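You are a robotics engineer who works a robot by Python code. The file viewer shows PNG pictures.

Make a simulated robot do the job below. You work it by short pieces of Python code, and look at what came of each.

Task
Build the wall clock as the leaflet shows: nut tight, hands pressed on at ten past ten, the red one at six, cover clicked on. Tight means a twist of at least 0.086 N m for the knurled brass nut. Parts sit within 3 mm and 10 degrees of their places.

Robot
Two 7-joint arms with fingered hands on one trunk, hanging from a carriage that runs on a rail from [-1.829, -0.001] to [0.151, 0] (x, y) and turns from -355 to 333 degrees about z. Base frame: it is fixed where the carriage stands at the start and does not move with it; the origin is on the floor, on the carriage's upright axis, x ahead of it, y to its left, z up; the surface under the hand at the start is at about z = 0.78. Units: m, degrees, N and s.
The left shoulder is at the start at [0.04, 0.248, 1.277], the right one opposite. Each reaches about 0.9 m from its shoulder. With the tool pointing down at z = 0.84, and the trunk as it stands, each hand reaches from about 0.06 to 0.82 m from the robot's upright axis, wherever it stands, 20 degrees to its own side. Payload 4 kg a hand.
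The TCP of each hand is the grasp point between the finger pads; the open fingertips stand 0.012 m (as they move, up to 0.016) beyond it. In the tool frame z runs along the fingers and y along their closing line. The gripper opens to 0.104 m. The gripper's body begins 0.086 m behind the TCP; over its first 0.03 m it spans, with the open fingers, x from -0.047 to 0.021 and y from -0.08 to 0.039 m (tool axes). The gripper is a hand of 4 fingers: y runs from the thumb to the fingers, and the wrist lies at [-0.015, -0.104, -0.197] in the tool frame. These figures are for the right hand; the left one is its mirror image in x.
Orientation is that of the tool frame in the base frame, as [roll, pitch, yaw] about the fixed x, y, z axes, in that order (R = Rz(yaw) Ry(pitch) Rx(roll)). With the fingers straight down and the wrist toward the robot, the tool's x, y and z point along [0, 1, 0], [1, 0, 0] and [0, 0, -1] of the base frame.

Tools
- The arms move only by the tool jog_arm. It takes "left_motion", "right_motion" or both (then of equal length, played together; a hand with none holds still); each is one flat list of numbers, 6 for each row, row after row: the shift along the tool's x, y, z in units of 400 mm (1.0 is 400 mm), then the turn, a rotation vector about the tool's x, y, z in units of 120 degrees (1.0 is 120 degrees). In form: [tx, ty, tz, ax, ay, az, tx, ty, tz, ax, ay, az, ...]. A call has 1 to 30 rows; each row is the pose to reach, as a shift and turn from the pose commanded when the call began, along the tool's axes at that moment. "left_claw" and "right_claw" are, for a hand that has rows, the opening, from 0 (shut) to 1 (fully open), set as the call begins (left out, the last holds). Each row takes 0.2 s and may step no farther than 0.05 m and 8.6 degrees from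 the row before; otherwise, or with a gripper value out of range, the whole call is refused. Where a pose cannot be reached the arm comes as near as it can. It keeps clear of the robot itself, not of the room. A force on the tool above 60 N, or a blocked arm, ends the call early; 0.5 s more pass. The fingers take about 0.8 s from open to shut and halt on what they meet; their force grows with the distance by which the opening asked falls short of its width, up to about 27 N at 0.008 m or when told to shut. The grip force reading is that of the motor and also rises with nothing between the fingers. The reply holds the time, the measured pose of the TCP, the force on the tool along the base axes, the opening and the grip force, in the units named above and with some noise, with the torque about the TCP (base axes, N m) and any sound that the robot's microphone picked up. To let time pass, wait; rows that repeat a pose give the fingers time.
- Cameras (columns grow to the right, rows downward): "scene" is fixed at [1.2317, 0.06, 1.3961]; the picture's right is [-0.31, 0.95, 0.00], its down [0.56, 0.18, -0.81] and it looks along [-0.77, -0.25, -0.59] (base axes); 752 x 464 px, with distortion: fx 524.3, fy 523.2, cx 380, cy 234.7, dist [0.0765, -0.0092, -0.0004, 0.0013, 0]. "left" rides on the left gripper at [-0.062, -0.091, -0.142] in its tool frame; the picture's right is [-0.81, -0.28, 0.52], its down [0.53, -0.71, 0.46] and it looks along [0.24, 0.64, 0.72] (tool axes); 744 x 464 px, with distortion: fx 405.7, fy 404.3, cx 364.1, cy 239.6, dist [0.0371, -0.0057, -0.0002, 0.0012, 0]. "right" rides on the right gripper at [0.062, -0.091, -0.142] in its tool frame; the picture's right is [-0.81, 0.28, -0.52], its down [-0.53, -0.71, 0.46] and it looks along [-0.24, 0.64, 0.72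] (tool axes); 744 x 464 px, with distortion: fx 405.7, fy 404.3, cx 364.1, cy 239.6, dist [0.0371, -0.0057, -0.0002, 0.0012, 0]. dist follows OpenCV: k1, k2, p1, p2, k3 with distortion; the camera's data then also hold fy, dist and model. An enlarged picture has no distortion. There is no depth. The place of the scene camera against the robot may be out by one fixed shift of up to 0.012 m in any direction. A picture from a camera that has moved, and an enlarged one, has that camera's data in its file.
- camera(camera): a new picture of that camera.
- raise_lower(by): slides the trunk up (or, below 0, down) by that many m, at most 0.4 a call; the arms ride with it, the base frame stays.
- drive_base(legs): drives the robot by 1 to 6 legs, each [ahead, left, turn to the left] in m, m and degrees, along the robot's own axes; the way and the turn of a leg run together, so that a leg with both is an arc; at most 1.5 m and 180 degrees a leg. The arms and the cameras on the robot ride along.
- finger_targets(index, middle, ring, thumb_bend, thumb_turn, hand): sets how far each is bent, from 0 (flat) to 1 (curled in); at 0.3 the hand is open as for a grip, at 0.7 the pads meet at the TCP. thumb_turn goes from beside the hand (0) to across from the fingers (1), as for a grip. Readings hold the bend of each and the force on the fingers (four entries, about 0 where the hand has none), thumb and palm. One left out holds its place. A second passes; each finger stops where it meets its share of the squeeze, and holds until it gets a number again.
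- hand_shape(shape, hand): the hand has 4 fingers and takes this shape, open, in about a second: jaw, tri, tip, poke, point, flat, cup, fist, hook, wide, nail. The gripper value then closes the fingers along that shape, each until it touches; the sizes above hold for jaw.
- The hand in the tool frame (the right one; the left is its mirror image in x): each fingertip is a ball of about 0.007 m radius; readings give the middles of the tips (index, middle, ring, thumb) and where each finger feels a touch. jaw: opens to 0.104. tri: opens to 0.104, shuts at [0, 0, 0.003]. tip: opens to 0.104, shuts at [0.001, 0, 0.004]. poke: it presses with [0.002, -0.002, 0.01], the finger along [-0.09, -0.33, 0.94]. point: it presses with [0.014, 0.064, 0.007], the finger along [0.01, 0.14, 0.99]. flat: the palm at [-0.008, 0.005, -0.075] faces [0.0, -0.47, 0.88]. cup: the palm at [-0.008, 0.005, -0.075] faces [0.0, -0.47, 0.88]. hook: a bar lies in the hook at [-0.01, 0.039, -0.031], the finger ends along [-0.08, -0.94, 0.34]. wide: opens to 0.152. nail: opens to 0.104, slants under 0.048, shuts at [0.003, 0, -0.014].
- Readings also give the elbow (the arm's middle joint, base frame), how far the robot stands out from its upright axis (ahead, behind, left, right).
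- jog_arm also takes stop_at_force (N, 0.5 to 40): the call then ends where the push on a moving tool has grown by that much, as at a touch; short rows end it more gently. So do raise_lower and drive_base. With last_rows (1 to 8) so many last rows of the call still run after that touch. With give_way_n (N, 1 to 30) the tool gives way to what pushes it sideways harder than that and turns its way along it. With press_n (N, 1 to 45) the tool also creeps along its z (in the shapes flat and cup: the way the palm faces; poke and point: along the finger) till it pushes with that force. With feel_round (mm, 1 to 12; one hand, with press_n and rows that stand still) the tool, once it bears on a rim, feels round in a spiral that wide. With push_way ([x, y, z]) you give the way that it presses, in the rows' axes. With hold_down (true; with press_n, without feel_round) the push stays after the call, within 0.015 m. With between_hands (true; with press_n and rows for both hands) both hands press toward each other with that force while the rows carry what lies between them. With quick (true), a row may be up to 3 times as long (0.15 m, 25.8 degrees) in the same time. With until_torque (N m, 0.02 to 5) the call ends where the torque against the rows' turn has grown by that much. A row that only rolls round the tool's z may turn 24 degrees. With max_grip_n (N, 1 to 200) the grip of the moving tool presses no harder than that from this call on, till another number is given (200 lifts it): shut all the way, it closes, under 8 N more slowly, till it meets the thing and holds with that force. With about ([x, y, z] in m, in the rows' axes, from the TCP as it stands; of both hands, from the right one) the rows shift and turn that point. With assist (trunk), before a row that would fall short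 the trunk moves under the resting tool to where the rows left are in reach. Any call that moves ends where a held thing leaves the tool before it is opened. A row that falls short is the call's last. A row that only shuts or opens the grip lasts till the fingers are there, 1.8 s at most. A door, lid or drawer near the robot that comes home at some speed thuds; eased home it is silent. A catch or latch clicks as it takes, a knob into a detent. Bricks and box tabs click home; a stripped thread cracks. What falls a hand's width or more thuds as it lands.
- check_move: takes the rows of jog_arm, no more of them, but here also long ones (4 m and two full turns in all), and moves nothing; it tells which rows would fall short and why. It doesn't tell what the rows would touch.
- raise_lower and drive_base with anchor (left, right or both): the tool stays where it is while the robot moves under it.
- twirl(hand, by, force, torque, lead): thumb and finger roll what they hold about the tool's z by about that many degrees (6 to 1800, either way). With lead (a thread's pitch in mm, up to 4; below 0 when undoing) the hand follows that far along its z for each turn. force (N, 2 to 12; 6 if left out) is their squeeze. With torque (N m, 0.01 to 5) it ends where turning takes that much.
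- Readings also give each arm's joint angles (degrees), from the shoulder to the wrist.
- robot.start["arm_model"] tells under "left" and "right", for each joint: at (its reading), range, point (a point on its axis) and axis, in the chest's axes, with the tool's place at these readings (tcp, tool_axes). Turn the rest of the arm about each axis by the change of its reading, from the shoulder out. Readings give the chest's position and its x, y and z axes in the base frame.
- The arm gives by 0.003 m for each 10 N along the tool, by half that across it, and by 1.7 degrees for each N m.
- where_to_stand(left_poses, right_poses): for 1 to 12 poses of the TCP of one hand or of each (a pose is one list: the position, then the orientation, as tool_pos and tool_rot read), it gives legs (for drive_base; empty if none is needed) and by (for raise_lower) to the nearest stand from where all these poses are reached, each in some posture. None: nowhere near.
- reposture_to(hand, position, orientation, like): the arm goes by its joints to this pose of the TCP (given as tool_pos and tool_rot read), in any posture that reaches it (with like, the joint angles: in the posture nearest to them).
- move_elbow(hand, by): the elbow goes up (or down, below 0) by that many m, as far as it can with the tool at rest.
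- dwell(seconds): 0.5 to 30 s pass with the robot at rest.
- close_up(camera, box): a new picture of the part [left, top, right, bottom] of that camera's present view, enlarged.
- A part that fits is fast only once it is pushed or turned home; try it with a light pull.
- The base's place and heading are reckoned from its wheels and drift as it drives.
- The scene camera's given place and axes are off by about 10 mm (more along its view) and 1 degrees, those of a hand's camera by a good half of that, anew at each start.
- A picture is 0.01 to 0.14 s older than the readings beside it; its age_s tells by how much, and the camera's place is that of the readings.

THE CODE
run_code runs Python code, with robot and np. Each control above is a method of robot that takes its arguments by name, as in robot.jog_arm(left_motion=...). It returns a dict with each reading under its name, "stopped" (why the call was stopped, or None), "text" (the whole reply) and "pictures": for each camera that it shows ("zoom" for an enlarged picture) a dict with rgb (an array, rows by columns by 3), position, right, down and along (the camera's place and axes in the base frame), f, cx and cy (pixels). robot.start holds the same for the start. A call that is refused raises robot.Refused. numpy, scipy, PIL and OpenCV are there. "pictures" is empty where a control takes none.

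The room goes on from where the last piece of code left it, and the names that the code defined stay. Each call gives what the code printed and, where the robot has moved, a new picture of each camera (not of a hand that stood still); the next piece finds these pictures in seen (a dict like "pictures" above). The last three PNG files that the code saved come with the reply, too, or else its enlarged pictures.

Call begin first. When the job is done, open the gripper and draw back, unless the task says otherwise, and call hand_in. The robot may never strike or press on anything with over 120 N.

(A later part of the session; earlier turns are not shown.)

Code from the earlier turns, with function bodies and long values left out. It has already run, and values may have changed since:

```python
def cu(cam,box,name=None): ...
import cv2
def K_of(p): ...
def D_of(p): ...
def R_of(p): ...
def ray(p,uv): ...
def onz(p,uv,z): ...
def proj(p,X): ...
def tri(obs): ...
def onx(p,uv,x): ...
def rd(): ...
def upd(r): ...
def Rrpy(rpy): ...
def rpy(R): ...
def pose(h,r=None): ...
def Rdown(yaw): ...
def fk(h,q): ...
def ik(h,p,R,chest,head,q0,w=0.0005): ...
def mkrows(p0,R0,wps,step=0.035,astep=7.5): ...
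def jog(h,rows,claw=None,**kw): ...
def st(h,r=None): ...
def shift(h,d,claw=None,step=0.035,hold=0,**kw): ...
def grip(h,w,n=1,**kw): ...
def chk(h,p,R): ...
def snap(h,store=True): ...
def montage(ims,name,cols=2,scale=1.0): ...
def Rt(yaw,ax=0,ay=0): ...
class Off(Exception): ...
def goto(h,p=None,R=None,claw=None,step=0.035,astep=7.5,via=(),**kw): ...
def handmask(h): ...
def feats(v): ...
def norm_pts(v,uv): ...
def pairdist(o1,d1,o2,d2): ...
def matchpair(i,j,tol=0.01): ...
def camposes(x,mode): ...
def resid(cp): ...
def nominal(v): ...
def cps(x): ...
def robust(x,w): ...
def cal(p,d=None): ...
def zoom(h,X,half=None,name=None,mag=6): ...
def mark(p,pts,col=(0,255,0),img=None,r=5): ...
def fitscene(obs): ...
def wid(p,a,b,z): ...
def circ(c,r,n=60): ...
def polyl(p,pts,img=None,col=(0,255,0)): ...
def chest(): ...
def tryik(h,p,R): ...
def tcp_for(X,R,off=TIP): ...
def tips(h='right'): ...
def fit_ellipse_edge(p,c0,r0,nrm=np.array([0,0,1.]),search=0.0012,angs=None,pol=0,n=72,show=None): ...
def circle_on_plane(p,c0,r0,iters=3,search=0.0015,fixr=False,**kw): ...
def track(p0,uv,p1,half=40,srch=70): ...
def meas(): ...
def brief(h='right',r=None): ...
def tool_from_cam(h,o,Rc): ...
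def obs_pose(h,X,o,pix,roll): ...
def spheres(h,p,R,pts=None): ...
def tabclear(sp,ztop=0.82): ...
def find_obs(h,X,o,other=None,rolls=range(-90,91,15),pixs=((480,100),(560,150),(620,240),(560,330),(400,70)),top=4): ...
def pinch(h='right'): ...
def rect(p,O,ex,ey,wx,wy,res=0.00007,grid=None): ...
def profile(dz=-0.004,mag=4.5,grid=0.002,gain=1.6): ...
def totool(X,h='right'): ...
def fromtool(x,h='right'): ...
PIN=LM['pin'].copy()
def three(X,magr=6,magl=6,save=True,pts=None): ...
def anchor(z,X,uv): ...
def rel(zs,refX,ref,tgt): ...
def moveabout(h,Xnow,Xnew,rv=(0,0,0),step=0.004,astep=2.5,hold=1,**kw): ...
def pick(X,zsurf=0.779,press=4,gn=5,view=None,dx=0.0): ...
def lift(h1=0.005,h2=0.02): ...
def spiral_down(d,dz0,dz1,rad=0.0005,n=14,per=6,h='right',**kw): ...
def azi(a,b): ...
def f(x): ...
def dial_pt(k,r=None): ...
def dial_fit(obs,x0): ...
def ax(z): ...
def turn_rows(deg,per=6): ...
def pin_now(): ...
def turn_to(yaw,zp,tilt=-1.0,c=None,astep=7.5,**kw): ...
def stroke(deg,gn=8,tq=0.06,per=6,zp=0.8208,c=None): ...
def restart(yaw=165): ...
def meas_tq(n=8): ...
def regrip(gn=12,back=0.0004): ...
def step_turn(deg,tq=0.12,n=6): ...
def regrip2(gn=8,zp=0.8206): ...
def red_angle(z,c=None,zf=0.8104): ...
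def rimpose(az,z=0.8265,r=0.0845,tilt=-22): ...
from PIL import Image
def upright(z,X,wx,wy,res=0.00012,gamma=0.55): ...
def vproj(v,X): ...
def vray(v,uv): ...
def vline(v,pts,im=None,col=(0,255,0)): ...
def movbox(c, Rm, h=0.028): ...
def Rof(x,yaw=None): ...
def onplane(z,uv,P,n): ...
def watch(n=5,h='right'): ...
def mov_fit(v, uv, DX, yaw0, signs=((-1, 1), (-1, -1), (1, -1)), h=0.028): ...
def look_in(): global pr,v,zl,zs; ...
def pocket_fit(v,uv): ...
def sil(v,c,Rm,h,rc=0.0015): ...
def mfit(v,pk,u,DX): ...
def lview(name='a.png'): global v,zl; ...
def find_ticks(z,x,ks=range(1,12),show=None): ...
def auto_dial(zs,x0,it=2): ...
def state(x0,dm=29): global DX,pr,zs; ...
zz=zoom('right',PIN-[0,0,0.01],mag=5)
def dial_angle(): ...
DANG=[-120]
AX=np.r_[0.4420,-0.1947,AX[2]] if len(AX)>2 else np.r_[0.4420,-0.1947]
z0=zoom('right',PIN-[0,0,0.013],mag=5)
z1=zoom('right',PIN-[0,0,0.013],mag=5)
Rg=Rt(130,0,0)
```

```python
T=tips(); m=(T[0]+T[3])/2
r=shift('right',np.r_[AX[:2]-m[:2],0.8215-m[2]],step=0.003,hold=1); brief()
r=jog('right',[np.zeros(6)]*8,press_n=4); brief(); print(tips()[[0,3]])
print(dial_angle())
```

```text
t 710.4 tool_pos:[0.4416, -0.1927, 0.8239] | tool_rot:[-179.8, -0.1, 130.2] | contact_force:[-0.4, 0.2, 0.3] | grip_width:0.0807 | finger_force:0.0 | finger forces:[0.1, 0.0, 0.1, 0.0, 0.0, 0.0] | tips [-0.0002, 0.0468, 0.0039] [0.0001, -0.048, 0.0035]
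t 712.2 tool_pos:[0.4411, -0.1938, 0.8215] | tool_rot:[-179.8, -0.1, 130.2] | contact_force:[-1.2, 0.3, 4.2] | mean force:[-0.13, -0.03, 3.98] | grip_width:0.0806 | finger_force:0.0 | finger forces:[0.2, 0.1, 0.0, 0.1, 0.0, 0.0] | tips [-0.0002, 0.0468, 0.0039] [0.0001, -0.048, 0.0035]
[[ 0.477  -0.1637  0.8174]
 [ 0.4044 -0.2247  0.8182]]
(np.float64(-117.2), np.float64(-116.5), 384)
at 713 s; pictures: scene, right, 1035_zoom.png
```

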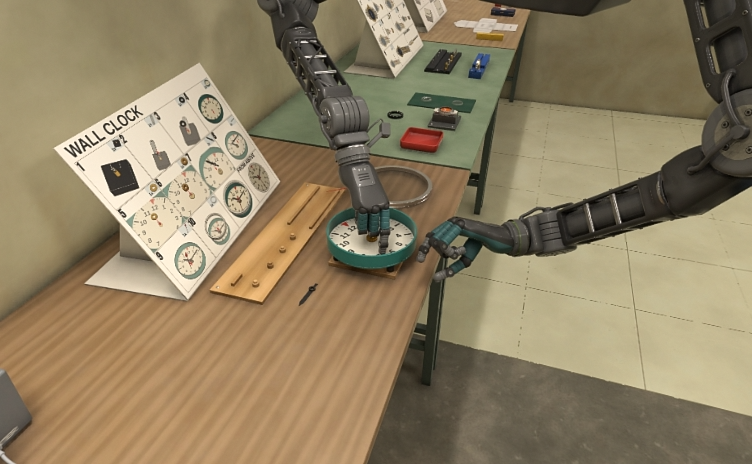

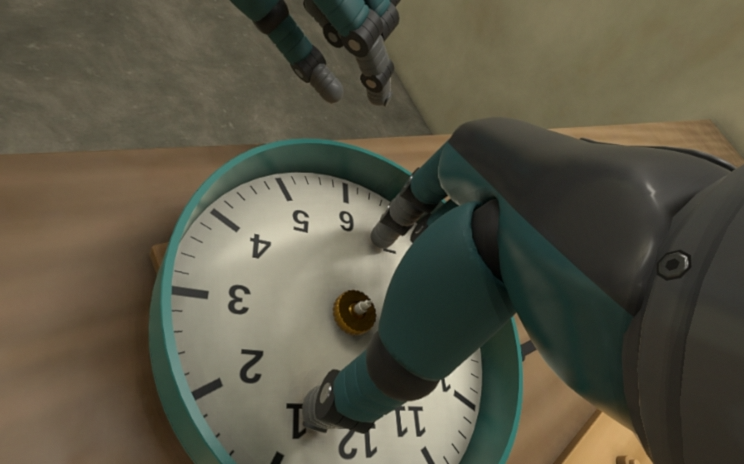

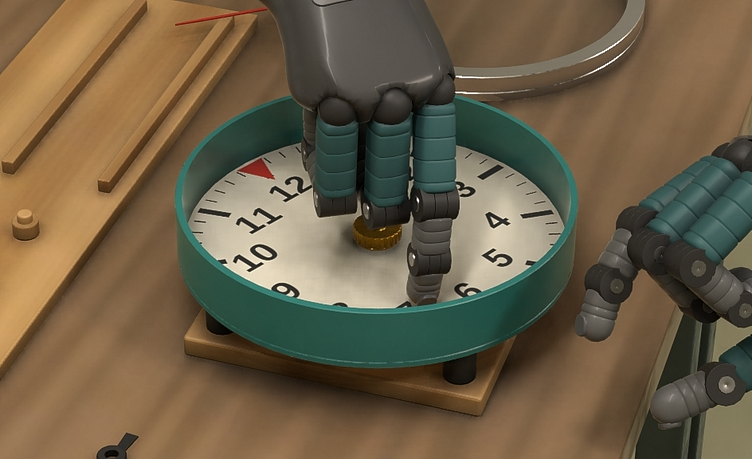

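```python
print(rd()['right_ft_torque'])
ab=totool(np.r_[AX[:2],0.811]); print(ab)
r=jog('right',turn_rows(-15,1.5),about=[float(t) for t in ab],press_n=4); brief(); print(rd()['right_ft_torque'])
print(dial_angle())
```

```text
[0.01, -0.02, 0.0]
[-0.0013  0.0001  0.0105]
t 719.2 tool_pos:[0.4426, -0.1945, 0.8224] | tool_rot:[-179.9, 0.2, 145.0] | contact_force:[-0.1, -0.6, 6.0] | grip_width:0.0805 | finger_force:0.1 | finger forces:[0.2, 0.1, 0.0, 0.0, 0.1, 0.1] | tips [-0.0002, 0.0468, 0.0039] [0.0001, -0.048, 0.0035]
[0.02, 0.03, 0.01]
(np.float64(-115.2), np.float64(-115.1), 411)
at 720 s; pictures: scene, right, 1038_zoom.png
```

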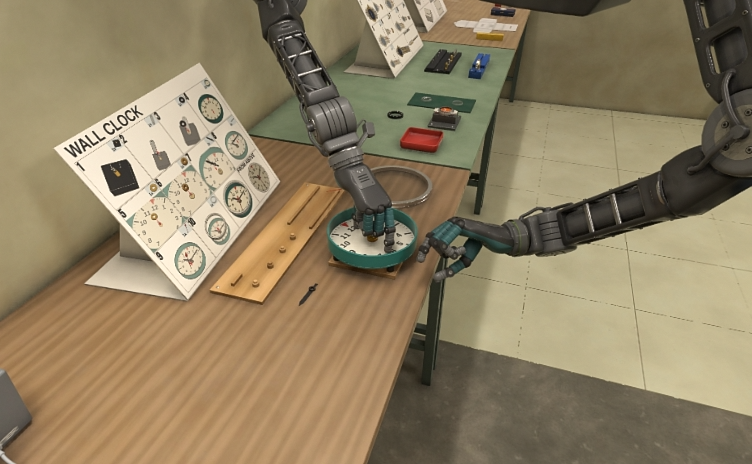

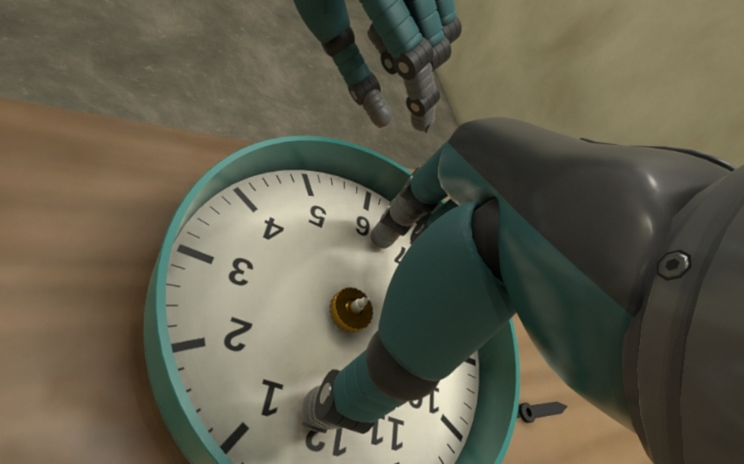

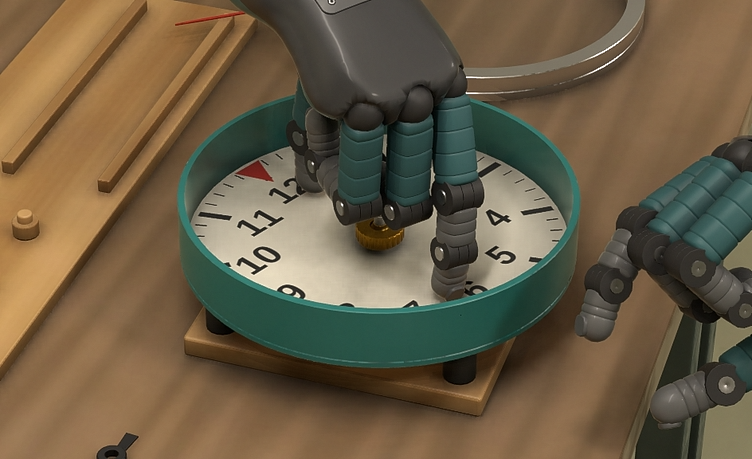

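```python
for i in range(6):
    r=upd(robot.dwell(seconds=0.5)); print(r['t'],r['right_contact_force'],r['right_mean force'],r['right_ft_torque'],r['right_finger forces'],r.get('right_touch'),r['right_tool_pos'])
z1=zoom('right',tips()[0]-[0,0,0.005],mag=5); z2=zoom('right',tips()[3]-[0,0,0.005],mag=5)
montage([z1['rgb'],z2['rgb']],'b.png'); lview()
```

```text
724.0 [-0.1, 0.0, 5.9] [-0.29, 0.17, 6.12] [0.01, 0.04, -0.02] [0.1, 0.0, 0.0, 0.1, 0.0, 0.0] None [0.4424, -0.1945, 0.8225]
724.7 [-0.9, -0.2, 6.1] [0.16, 0.25, 6.35] [-0.01, -0.02, 0.02] [0.1, 0.0, 0.1, 0.0, 0.0, 0.0] None [0.4422, -0.1945, 0.8223]
725.4 [0.0, -0.3, 6.3] [0.1, 0.02, 5.57] [0.05, 0.0, 0.0] [0.3, 0.1, 0.1, 0.1, 0.1, 0.0] None [0.4423, -0.1945, 0.8223]
726.1 [0.1, -0.6, 6.7] [-0.47, 0.05, 6.52] [0.01, 0.03, 0.04] [0.0, 0.0, 0.0, 0.0, 0.0, 0.0] None [0.4422, -0.1945, 0.8223]
726.7 [-0.4, -0.6, 6.6] [-0.1, -0.37, 6.22] [0.04, 0.0, -0.05] [0.5, 0.1, 0.0, 0.1, 0.2, 0.0] [[0.0009, 0.0519, 0.011], None, None, None] [0.4422, -0.1945, 0.8223]
727.4 [-0.4, -0.3, 5.7] [-0.44, -0.1, 7.04] [-0.02, 0.01, -0.02] [0.1, 0.1, 0.0, 0.1, 0.0, 0.0] None [0.4422, -0.1945, 0.8223]
at 729 s; pictures: scene, b.png, a.png
```

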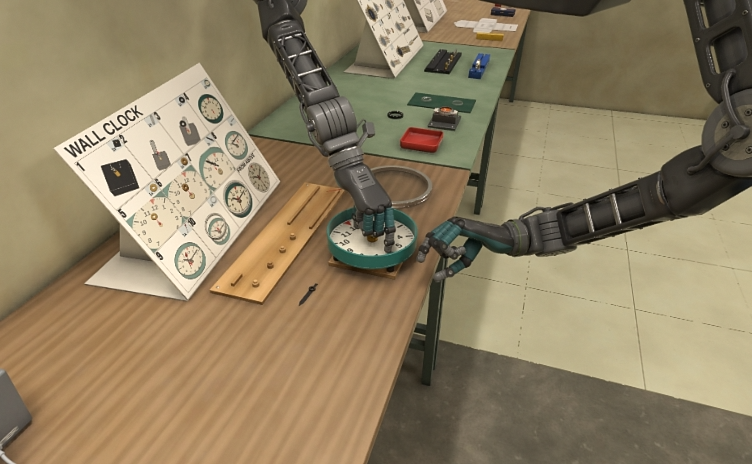

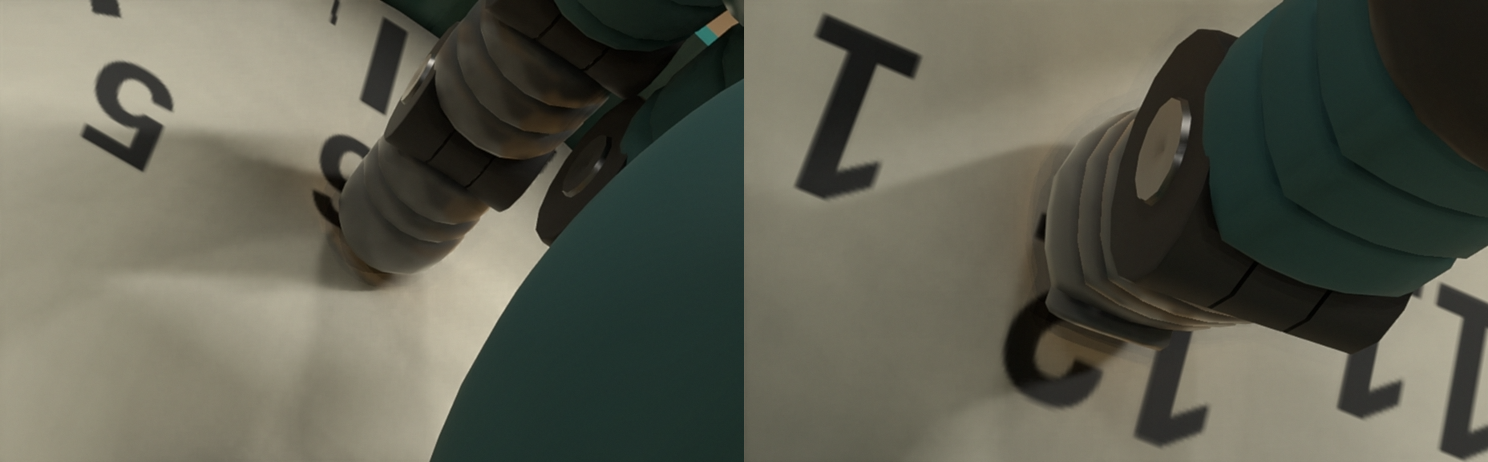

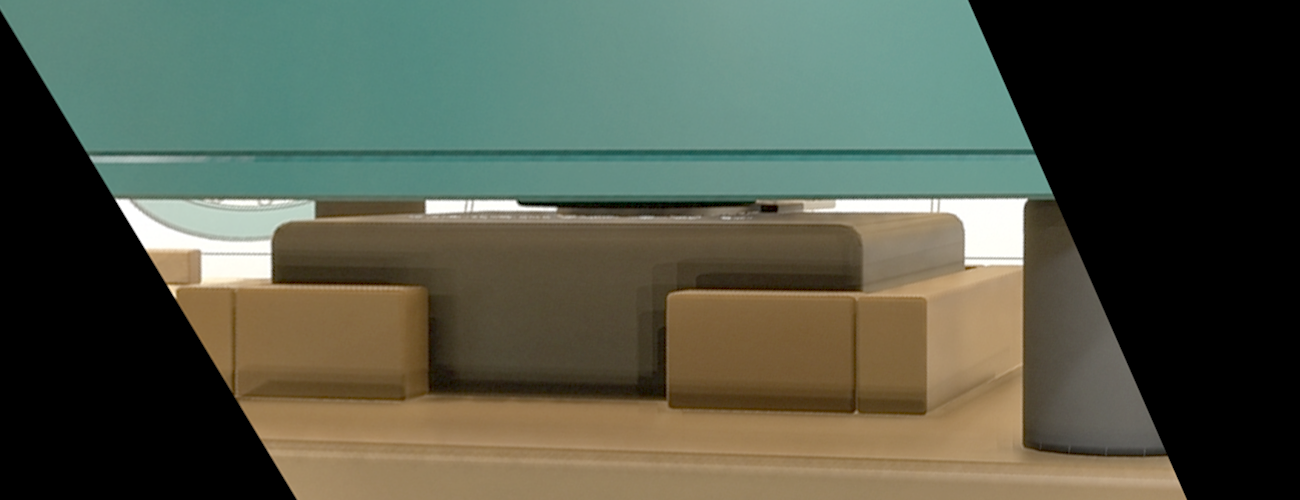

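```python
p0,R0=pose('right')
r=shift('right',R0[:,0]*0.003,step=0.0005,hold=3); brief(); print(r['right_ft_torque'],R0[:,0])
r=shift('right',-R0[:,0]*0.005,step=0.0005,hold=3); brief(); print(r['right_ft_torque'])
print(dial_angle())
```

```text
t 734.6 tool_pos:[0.4393, -0.1924, 0.8226] | tool_rot:[-179.9, 0.1, 144.9] | contact_force:[0.1, -0.5, 5.7] | mean force:[0.1, -0.09, 6.38] | grip_width:0.0805 | finger_force:0.0 | finger forces:[0.1, 0.0, 0.0, 0.0, 0.1, 0.0] | tips [-0.0011, 0.047, 0.0038] [0.0001, -0.048, 0.0035]
[0.03, 0.02, -0.01] [-0.8181  0.575  -0.0017]
t 737.8 tool_pos:[0.4438, -0.1945, 0.8217] | tool_rot:[-179.8, 0.1, 144.9] | contact_force:[-0.4, 0.1, 5.7] | mean force:[-0.57, 0.02, 4.72] | grip_width:0.0806 | finger_force:0.1 | finger forces:[0.0, 0.1, 0.1, 0.0, 0.0, 0.0] | tips [0.0001, 0.048, 0.0037] [0.0001, -0.048, 0.0035]
[0.05, -0.02, -0.03]
(np.float64(-122.6), np.float64(-121.9), 405)
at 738 s; pictures: scene, 1052_zoom.png
```

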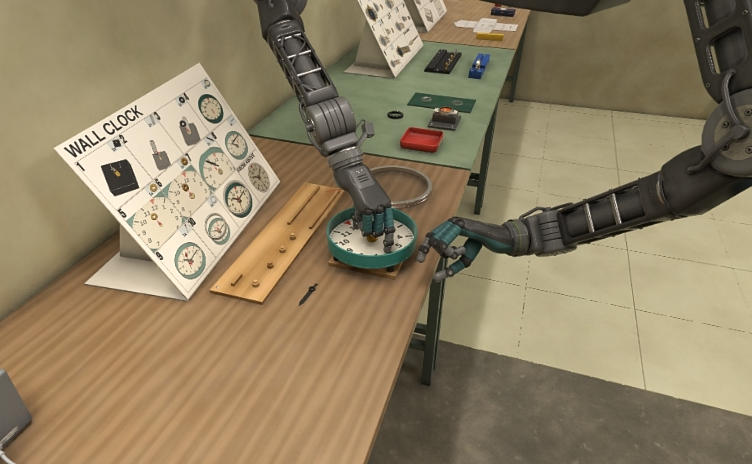

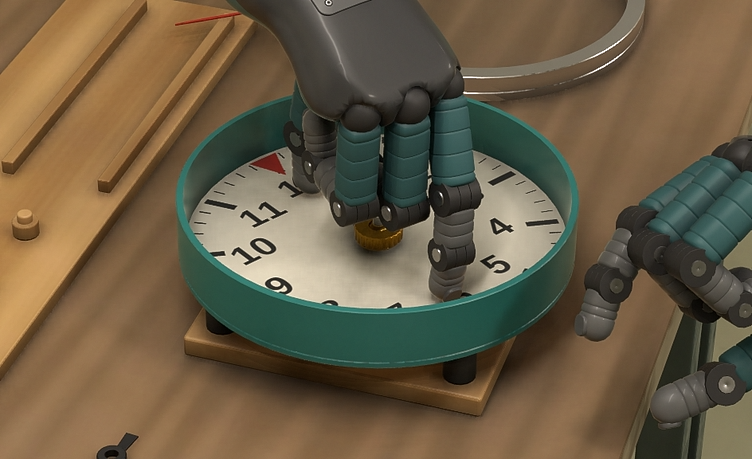

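```python
def samp(n=3,h='right'):
    for i in range(n):
        r=upd(robot.dwell(seconds=0.5)); print('  ',r['t'],r[h+'_mean force'],r[h+'_ft_torque'],r[h+'_finger forces'],r.get(h+'_touch'),r[h+'_tool_pos'])
for f in (1.5,10):
    r=jog('right',[np.zeros(6)]*8,press_n=f); print(f); samp(3)
r=shift('right',(0,0,0.006),step=0.002); samp(1)
print(dial_angle())
```

```text
1.5
   741.9 [0.19, -0.13, 0.78] [-0.01, -0.01, 0.01] [0.0, 0.0, 0.0, 0.0, 0.1, 0.0] None [0.4439, -0.1942, 0.8221]
   742.5 [-0.04, 0.21, 0.52] [-0.02, 0.03, 0.03] [0.1, 0.0, 0.0, 0.0, 0.0, 0.0] None [0.4439, -0.1942, 0.8221]
   743.2 [-0.02, 0.35, 0.97] [0.01, -0.03, -0.03] [0.0, 0.1, 0.1, 0.0, 0.0, 0.0] None [0.444, -0.1942, 0.8222]
10
   745.8 [-0.49, 0.61, 10.91] [0.29, -0.05, -0.02] [0.0, 0.1, 0.1, 0.0, 0.0, 0.0] None [0.444, -0.194, 0.822]
   746.5 [0.01, -0.09, 10.65] [-0.06, 0.08, 0.05] [0.3, 0.0, 0.1, 0.0, 0.6, 0.0] [[0.0017, 0.0534, 0.01], None, None, [0.0024, -0.0541, 0.0105]] [0.4437, -0.1941, 0.8218]
   747.2 [0.29, 0.67, 8.81] [-0.12, 0.09, 0.05] [3.7, 0.0, 0.0, 0.0, 5.4, 0.0] [[0.0035, 0.052, 0.01], None, None, [0.0018, -0.0538, 0.0105]] [0.4443, -0.1941, 0.822]
   749.2 [0.27, -0.3, 1.45] [0.01, -0.03, 0.0] [0.0, 0.0, 0.1, 0.0, 0.1, 0.1] None [0.4439, -0.1945, 0.8221]
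(np.float64(-123.8), np.float64(-123.8), 435)
at 750 s; pictures: scene, 1064_zoom.png
```

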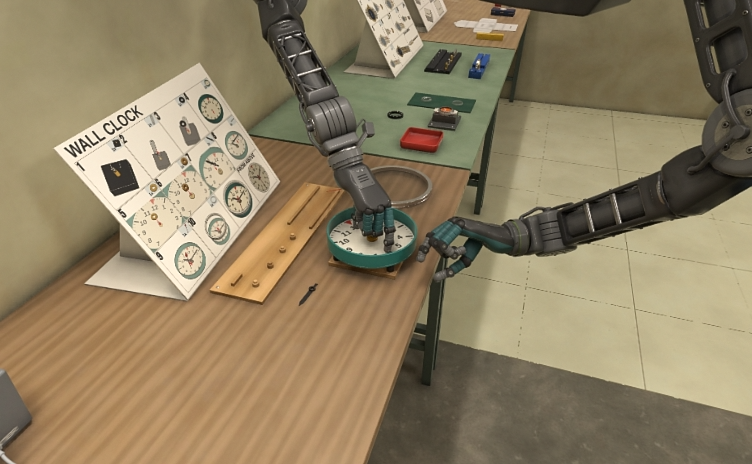

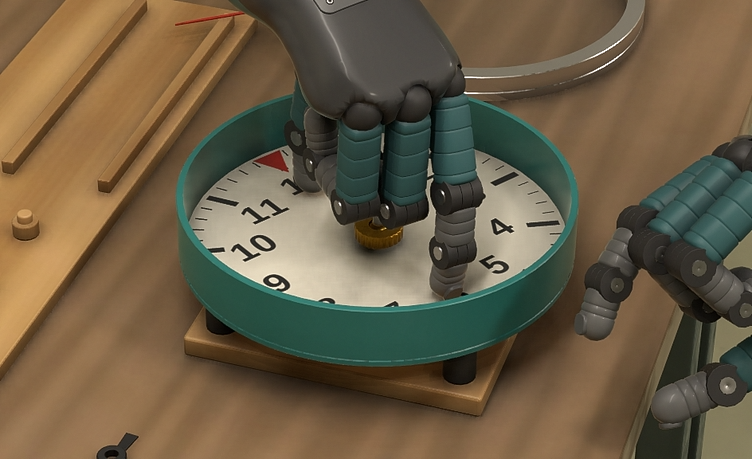

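```python
r=shift('right',(0,0,0.018),step=0.004); print(pose('right')[0])
grip('right',0.028,3)
turn_to(125,0.826); regrip2(gn=8); print(dial_angle())
for k in range(4):
    tz,r=step_turn(-25,tq=0.2,n=5); print(dial_angle())
z1=zoom('right',PIN-[0,0,0.013],mag=5,name='a.png')
```

```text
[ 0.4429 -0.1932  0.8416]
pinch [ 0.4417 -0.1948  0.8207]
t 756.8 tool_pos:[0.4453, -0.1988, 0.8074] | tool_rot:[179.2, 0.0, 125.1] | contact_force:[1.4, -1.6, 3.7] | mean force:[0.52, -0.49, 1.09] | grip_width:0.011 | finger_force:5.0 | finger forces:[7.3, 0.0, 0.1, 0.0, 7.0, 0.0] | touch:[[0.0034, 0.0078, -0.0122], None, None, [0.0031, -0.0112, -0.012]] | tips [0.0033, 0.0108, -0.0144] [0.0015, -0.0138, -0.0163]
(np.float64(-123.1), np.float64(-123.2), 413)
yaw 150.0 tz -0.033 (first -0.03) F [ 3.4 -0.8  0.6] w 0.0102 gf 4.6 [7.7, 0.1, 0.0, 0.1, 6.5, 0.0] [0.0047, 0.0104, -0.014] [0.0038, -0.0134, -0.0156] [[0.0042, 0.008, -0.0102], None, None, [0.0042, -0.0101, -0.01]]
(np.float64(-119.2), np.float64(-119.5), 371)
yaw 175.0 tz -0.016 (first -0.01) F [ 3.3 -0.5  2. ] w 0.0103 gf 5.3 [9.3, 0.0, 0.1, 0.1, 8.3, 0.0] [0.004, 0.0108, -0.0145] [0.0018, -0.0129, -0.0156] [[0.002, 0.0086, -0.0095], None, None, [0.0017, -0.0102, -0.0117]]
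(np.float64(-115.3), np.float64(-115.5), 262)
yaw -159.9 tz -0.016 (first -0.04) F [1.7 1.8 2.9] w 0.0105 gf 5.0 [8.2, 0.0, 0.0, 0.1, 7.9, 0.0] [0.004, 0.0108, -0.0145] [0.0023, -0.0132, -0.0151] [[0.0018, 0.0076, -0.0089], None, None, [0.0028, -0.0095, -0.0116]]
(np.float64(-112.9), np.float64(-111.7), 377)
yaw -134.8 tz 0.000 (first 0.02) F [1.8 1.4 3.1] w 0.0105 gf 4.9 [8.5, 0.0, 0.1, 0.1, 8.6, 0.1] [0.004, 0.0108, -0.0145] [0.0025, -0.014, -0.0152] [[0.0025, 0.0078, -0.0091], None, None, [0.0039, -0.0108, -0.0112]]
(np.float64(-111.2), np.float64(-111.4), 254)
at 776 s; pictures: scene, right, a.png
```

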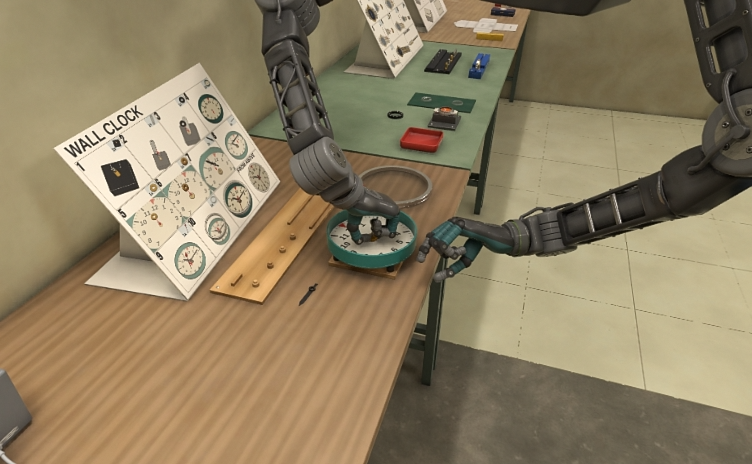

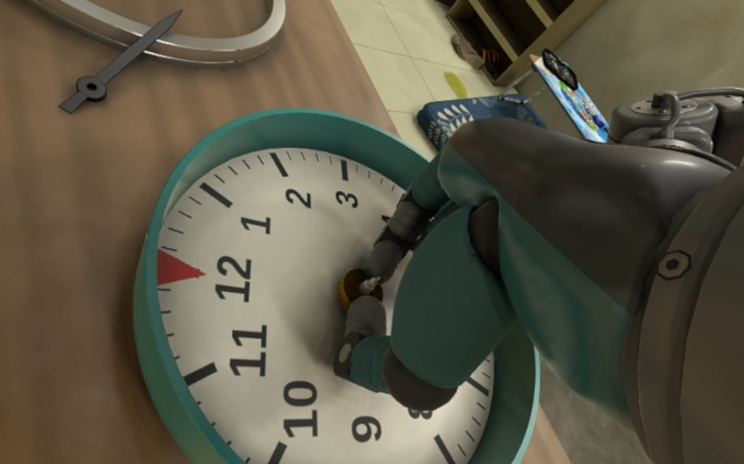

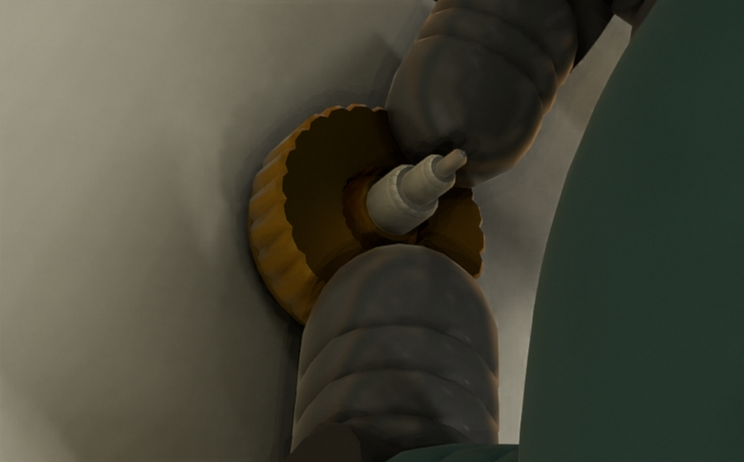

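```python
restart(125); regrip2(gn=6); print(dial_angle())
for k in range(2):
    tz,r=step_turn(-50,tq=0.2,n=3); print(dial_angle())
z1=zoom('right',PIN-[0,0,0.013],mag=5,name='a.png')
grip('right',0.028,3)
shift('right',(0,0,0.028),step=0.01)
goto('right',np.r_[AX[:2],0.836],Rt(130,0,0),claw=0.08/0.104,step=0.02); brief()
print(dial_angle())
zs=zoom('scene',(0.4417,-0.195,0.815),mag=6,name='b.png')
```

```text
pinch [ 0.4417 -0.1959  0.8198]
t 784.4 tool_pos:[0.4469, -0.1997, 0.8063] | tool_rot:[178.7, 0.1, 125.1] | contact_force:[2.2, -2.6, 2.9] | mean force:[0.81, -0.45, 1.04] | grip_width:0.0095 | finger_force:6.0 | finger forces:[0.1, 0.1, 0.0, 0.0, 0.0, 0.1] | tips [0.003, 0.0101, -0.0141] [0.0028, -0.0134, -0.0158]
(np.float64(-108.0), np.float64(-108.7), 422)
yaw 175.0 tz -0.015 (first 0.02) F [4.2 0.1 3.1] w 0.0073 gf 5.0 [6.9, 0.0, 0.0, 0.1, 6.0, 0.1] [0.0047, 0.0097, -0.0138] [0.002, -0.0132, -0.0152] [[0.0052, 0.0068, -0.0096], None, None, [0.0021, -0.0105, -0.0104]]
(np.float64(-106.2), np.float64(-106.3), 370)
yaw -135.2 tz -0.017 (first 0.00) F [2.5 3.1 6.4] w 0.0078 gf 5.3 [8.3, 0.0, 0.0, 0.0, 8.0, 0.0] [0.0047, 0.0097, -0.0138] [0.002, -0.0132, -0.0152] [[0.004, 0.0067, -0.0104], None, None, [0.0016, -0.0096, -0.0096]]
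(np.float64(-105.7), np.float64(-106.0), 335)
t 801.4 tool_pos:[0.4391, -0.194, 0.8367] | tool_rot:[-179.8, -0.2, 129.5] | contact_force:[-0.9, -0.7, 0.1] | grip_width:0.0798 | finger_force:0.1 | finger forces:[0.0, 0.0, 0.1, 0.1, 0.0, 0.1] | tips [-0.0001, 0.047, 0.0041] [0.0006, -0.0482, 0.0029]
(np.float64(-105.6), np.float64(-105.9), 467)
at 801 s; pictures: scene, right, a.png, b.png
```

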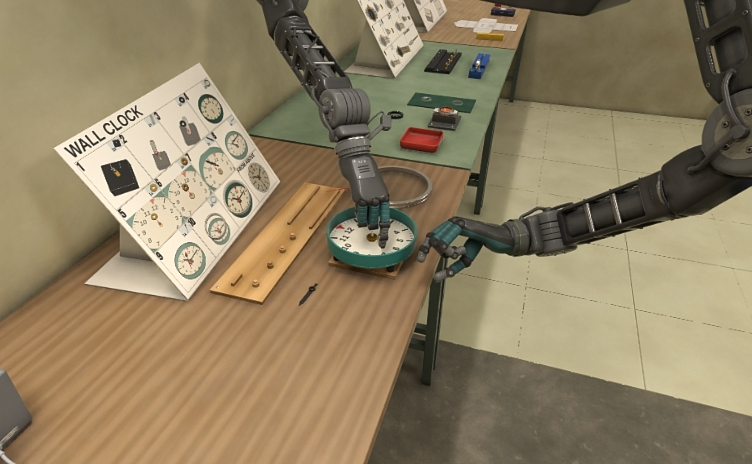

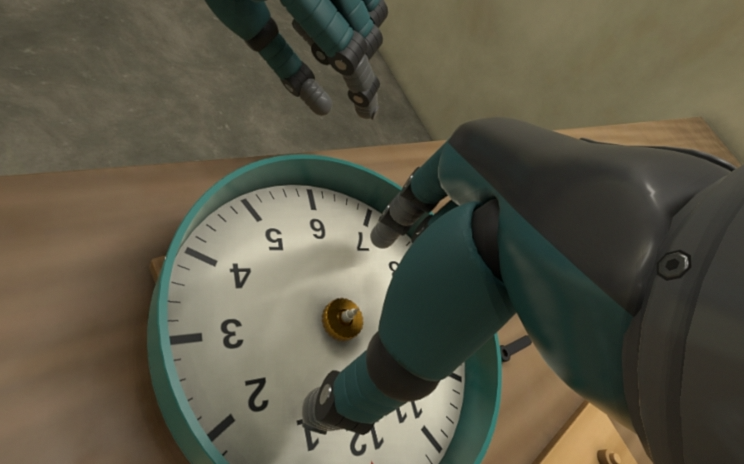

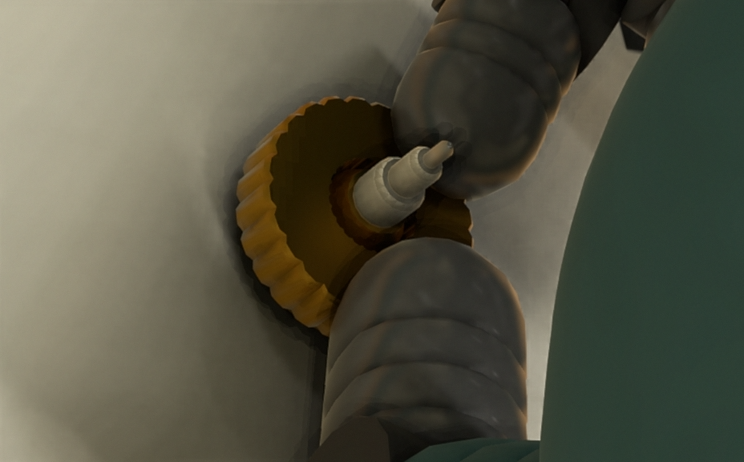

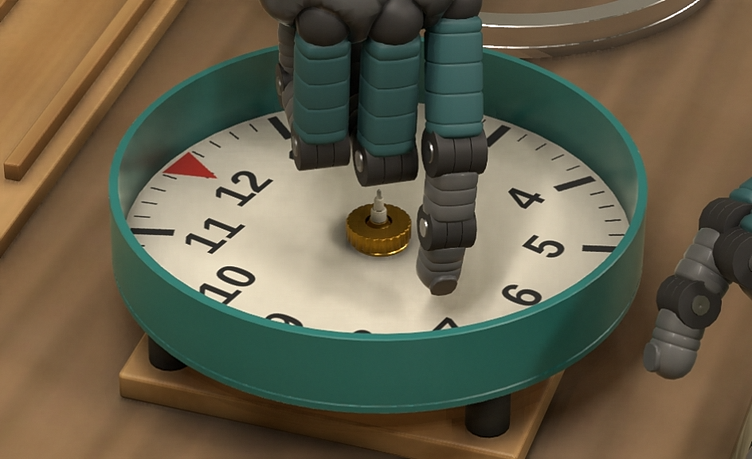

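```python
T=tips(); m=(T[0]+T[3])/2
r=shift('right',np.r_[AX[:2]-m[:2],0.8215-m[2]],step=0.003,hold=1); brief()
r=jog('right',[np.zeros(6)]*8,press_n=2.5); brief(); samp(2)
ab=totool(np.r_[AX[:2],0.811]); print(ab, dial_angle())
r=jog('right',turn_rows(-15,1.5),about=[float(t) for t in ab],press_n=2.5); brief(); print(rd()['right_ft_torque'])
print(dial_angle())
```

```text
t 803.1 tool_pos:[0.4459, -0.1953, 0.8237] | tool_rot:[-179.9, 0.2, 129.8] | contact_force:[-0.5, -0.1, 0.0] | grip_width:0.0798 | finger_force:0.1 | finger forces:[0.1, 0.1, 0.0, 0.0, 0.0, 0.0] | tips [-0.0001, 0.047, 0.0041] [0.0006, -0.0482, 0.0029]
t 804.9 tool_pos:[0.4457, -0.1953, 0.8235] | tool_rot:[-179.9, 0.1, 129.8] | contact_force:[-0.2, -0.2, 2.9] | mean force:[-0.2, -0.24, 2.21] | grip_width:0.0793 | finger_force:0.0 | finger forces:[1.6, 0.1, 0.0, 0.1, 1.3, 0.0] | touch:[[0.0019, 0.0526, 0.0111], None, None, [0.0029, -0.0544, 0.0099]] | tips [-0.0001, 0.047, 0.0041] [0.0006, -0.0482, 0.0029]
   805.4 [-0.34, -0.42, 2.58] [0.01, 0.04, -0.01] [1.3, 0.0, 0.0, 0.0, 1.3, 0.1] [[0.003, 0.0516, 0.0106], None, None, [0.0049, -0.0536, 0.0112]] [0.4458, -0.1954, 0.8235]
   805.9 [-0.16, -0.46, 2.97] [-0.01, -0.01, 0.01] [2.0, 0.0, 0.1, 0.0, 1.8, 0.0] [[0.0025, 0.0521, 0.011], None, None, [0.0029, -0.0532, 0.0097]] [0.446, -0.1955, 0.8237]
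[ 0.0032 -0.0025  0.0127] (np.float64(-105.7), np.float64(-106.0), 499)
t 808.4 tool_pos:[0.4454, -0.1927, 0.8244] | tool_rot:[-180.0, 0.1, 144.8] | contact_force:[-0.3, 0.5, -0.1] | grip_width:0.0819 | finger_force:4.3 | finger forces:[0.0, 0.0, 0.1, 0.0, 0.1, 0.0] | tips [-0.0003, 0.0447, 0.005] [0.0003, -0.0444, 0.0038]
[-0.01, 0.0, 0.0]
(np.float64(-98.6), np.float64(-99.0), 388)
at 808 s; pictures: scene, right, 1130_zoom.png, 1132_zoom.png
```

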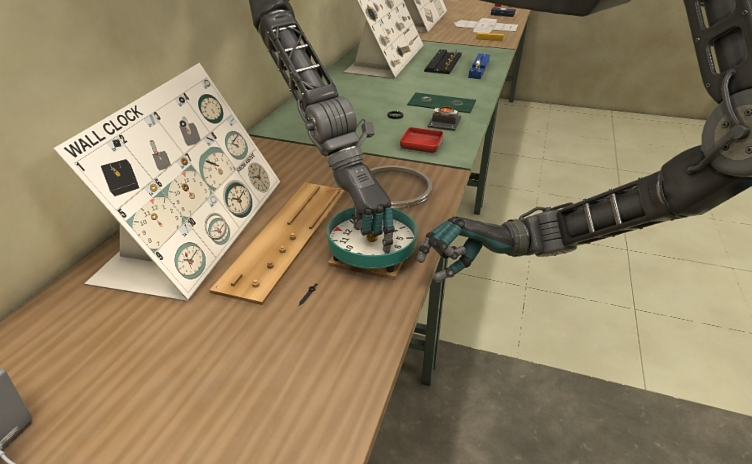

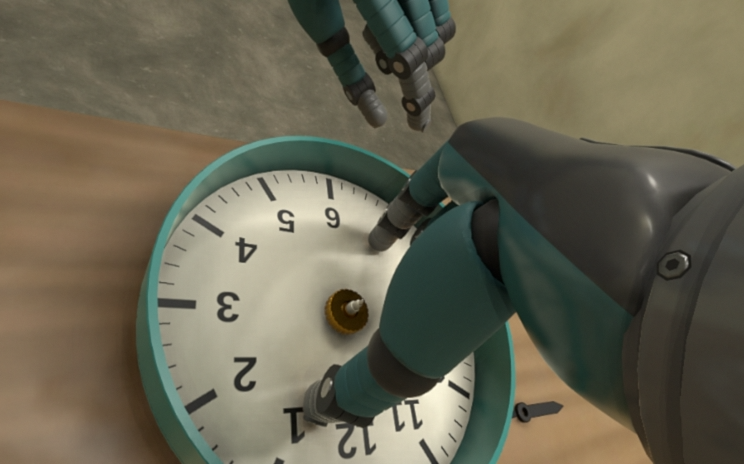

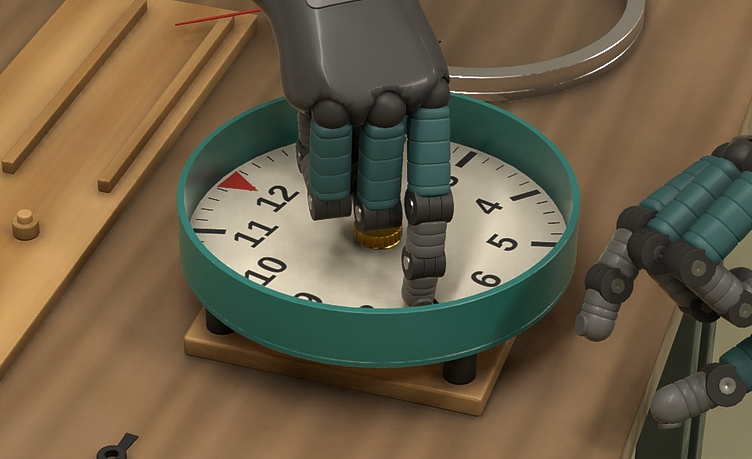

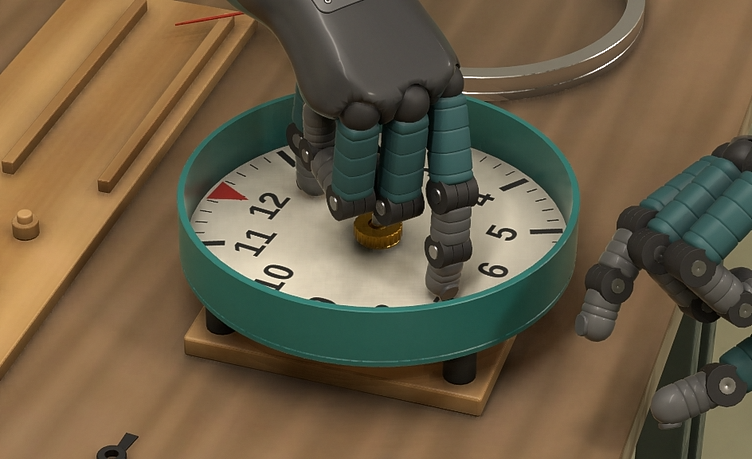

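```python
def dial_turn(deg,press=3,yaw0=130):
    shift('right',(0,0,0.006),step=0.003)
    grip('right',0.086,2); grip('right',0.08,2)
    goto('right',np.r_[AX[:2],0.829],Rt(yaw0,0,0),step=0.01)
    for k in range(2):
        T=tips(); m=(T[0]+T[3])/2
        shift('right',np.r_[AX[:2]-m[:2],0.8215-m[2]],step=0.003,hold=1)
    r=jog('right',[np.zeros(6)]*8,press_n=press); brief()
    ab=totool(np.r_[AX[:2],0.811]); ab[:2]*=0.6
    r=jog('right',turn_rows(-deg,2),about=[float(t) for t in ab],press_n=press); brief()
    print(dial_angle())
dial_turn(20)
```

```text
STOPPED: stopped in row 2 (right hand): the held thing left the tool; the commanded pose is now the measured one
t 815.2 tool_pos:[0.4426, -0.1954, 0.822] | tool_rot:[179.8, 0.0, 130.0] | contact_force:[1.1, 0.1, 3.8] | mean force:[0.39, -0.23, 2.48] | grip_width:0.0835 | finger_force:6.1 | finger forces:[1.5, 0.0, 0.0, 0.0, 1.9, 0.1] | touch:[[0.003, 0.0525, 0.0108], None, None, [0.0032, -0.0528, 0.0098]] | tips [-0.0006, 0.0468, 0.0035] [0.0004, -0.0481, 0.0028]
t 817.7 tool_pos:[0.4407, -0.1943, 0.8238] | tool_rot:[179.7, 0.1, 149.9] | contact_force:[-0.1, 1.0, 1.9] | grip_width:0.0811 | finger_force:4.5 | finger forces:[1.2, 0.0, 0.0, 0.0, 1.5, 0.1] | touch:[[0.0031, 0.0503, 0.0106], None, None, [0.0048, -0.0523, 0.0114]] | tips [-0.0001, 0.0446, 0.0038] [-0.0001, -0.046, 0.0036]
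(np.float64(-86.7), np.float64(-87.2), 326)
at 818 s; pictures: scene, right, 1142_zoom.png
```

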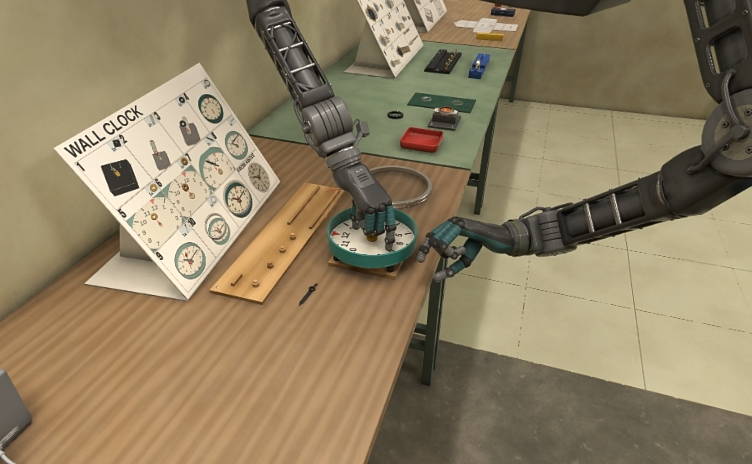

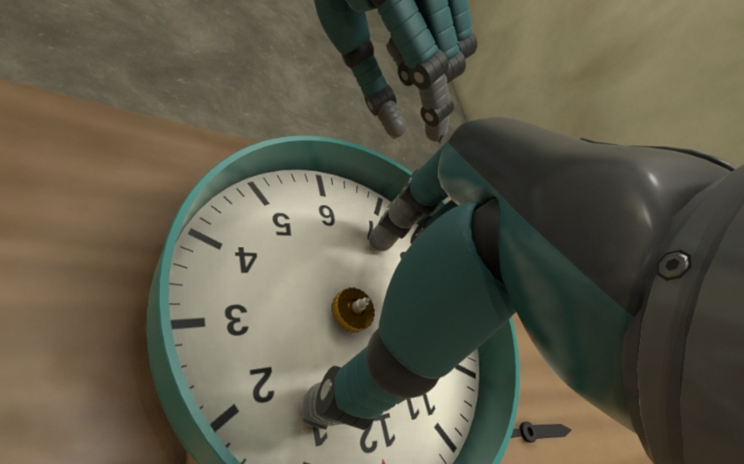

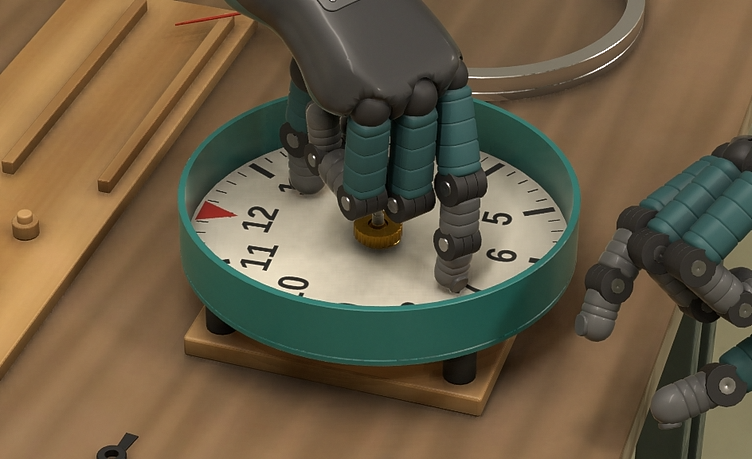

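```python
ab=totool(np.r_[AX[:2],0.811]); ab[:2]*=0.6
r=jog('right',turn_rows(-30,2),about=[float(t) for t in ab],press_n=3.5); brief()
print(dial_angle())
```

```text
t 821.2 tool_pos:[0.4409, -0.1948, 0.8234] | tool_rot:[179.9, -0.3, 179.8] | contact_force:[-0.2, 0.4, 2.9] | grip_width:0.0793 | finger_force:0.4 | finger forces:[0.1, 0.2, 0.0, 0.0, 0.0, 0.0] | tips [-0.0009, 0.0447, 0.004] [-0.0004, -0.0476, 0.0031]
(np.float64(-67.1), np.float64(-67.2), 309)
at 822 s; pictures: scene, right, 1145_zoom.png
```

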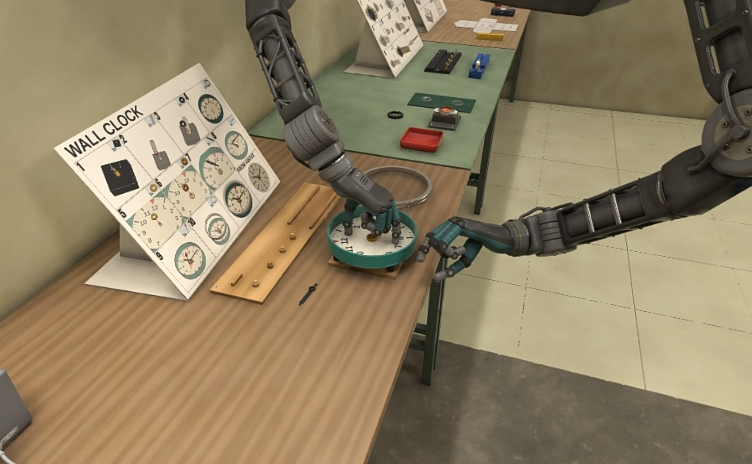

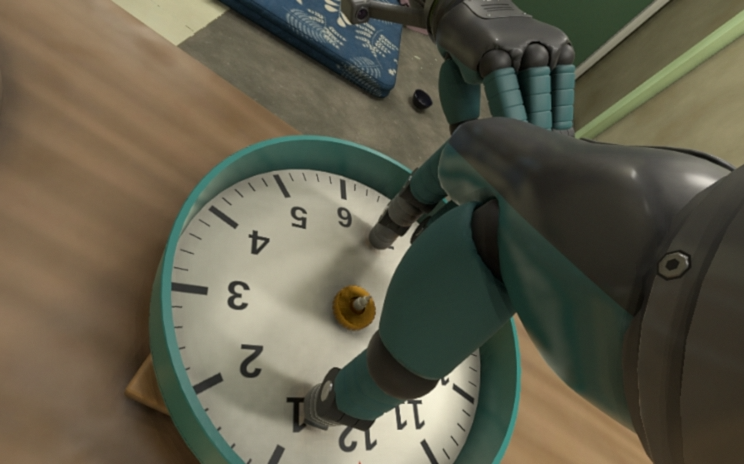

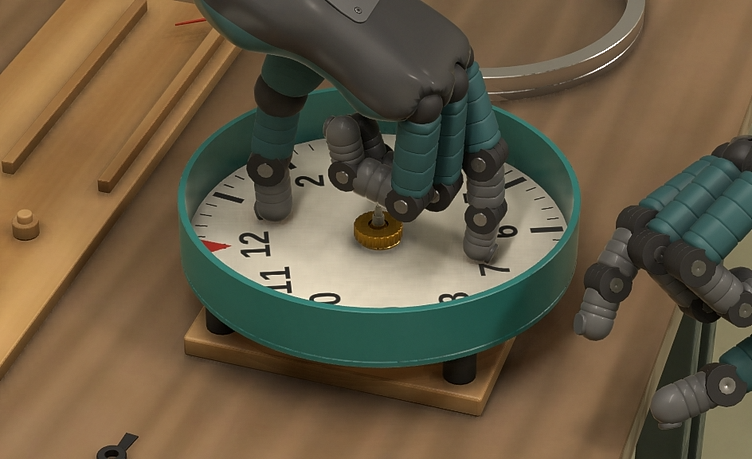

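```python
ab=totool(np.r_[AX[:2],0.811]); ab[:2]*=0.6
r=jog('right',turn_rows(-8,2),about=[float(t) for t in ab],press_n=3.5); brief()
print(dial_angle())
grip('right',0.086,1)
r=shift('right',(0,0,0.02),step=0.004); 
if r['stopped']: r=shift('right',(0,0,0.018),step=0.004)
print(pose('right')[0],dial_angle())
grip('right',0.028,3)
turn_to(225,0.826); regrip2(gn=6); print(dial_angle())
NUT=[0]
def tstep(deg,n=4,tq=0.15):
    tz,r=step_turn(deg,tq=tq,n=n); NUT[0]+=deg; print('   nut',NUT[0],'dial',dial_angle()[0]); return tz
for k in range(2): tstep(50)
z1=zoom('right',PIN-[0,0,0.013],mag=5,name='a.png')
```

```text
t 827.0 tool_pos:[0.4416, -0.1964, 0.8233] | tool_rot:[179.9, -0.2, -172.1] | contact_force:[-0.5, 0.3, 2.9] | grip_width:0.0796 | finger_force:0.8 | finger forces:[0.0, 0.0, 0.0, 0.0, 0.0, 0.0] | tips [0.0, 0.0462, 0.0041] [-0.0004, -0.0476, 0.0031]
(np.float64(-65.1), np.float64(-64.9), 222)
[ 0.4423 -0.1947  0.8415] (np.float64(-65.7), np.float64(-65.8), 253)
pinch [ 0.4411 -0.1979  0.8198]
t 838.3 tool_pos:[0.4427, -0.1941, 0.8065] | tool_rot:[179.1, 0.1, -135.0] | contact_force:[-1.5, 1.5, 1.8] | mean force:[-0.89, 0.65, 0.81] | grip_width:0.0167 | finger_force:6.0 | finger forces:[5.6, 0.0, 0.1, 0.1, 3.9, 0.0] | touch:[[0.0016, 0.0098, -0.0102], None, None, [0.0015, -0.01, -0.011]] | tips [0.003, 0.016, -0.0132] [0.003, -0.0163, -0.0154]
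(np.float64(-66.0), np.float64(-66.2), 329)
yaw 175.4 tz -0.003 (first 0.03) F [-0.4 -0.1  0.6] w 0.0166 gf 5.5 [4.6, 0.0, 0.0, 0.1, 5.1, 0.0] [0.0027, 0.0151, -0.0141] [0.0029, -0.0158, -0.0149] [[0.0012, 0.0093, -0.0099], None, None, [0.0016, -0.0101, -0.0102]]
   nut 50 dial -66.1
yaw 125.2 tz 0.013 (first 0.07) F [-1.  -0.2  2.7] w 0.0158 gf 6.1 [6.2, 0.0, 0.0, 0.0, 6.8, 0.1] [0.0029, 0.0151, -0.0131] [0.0032, -0.0144, -0.0162] [[0.0022, 0.0109, -0.0109], None, None, [0.0017, -0.0101, -0.01]]
   nut 100 dial -66.7
at 850 s; pictures: scene, right, a.png
```

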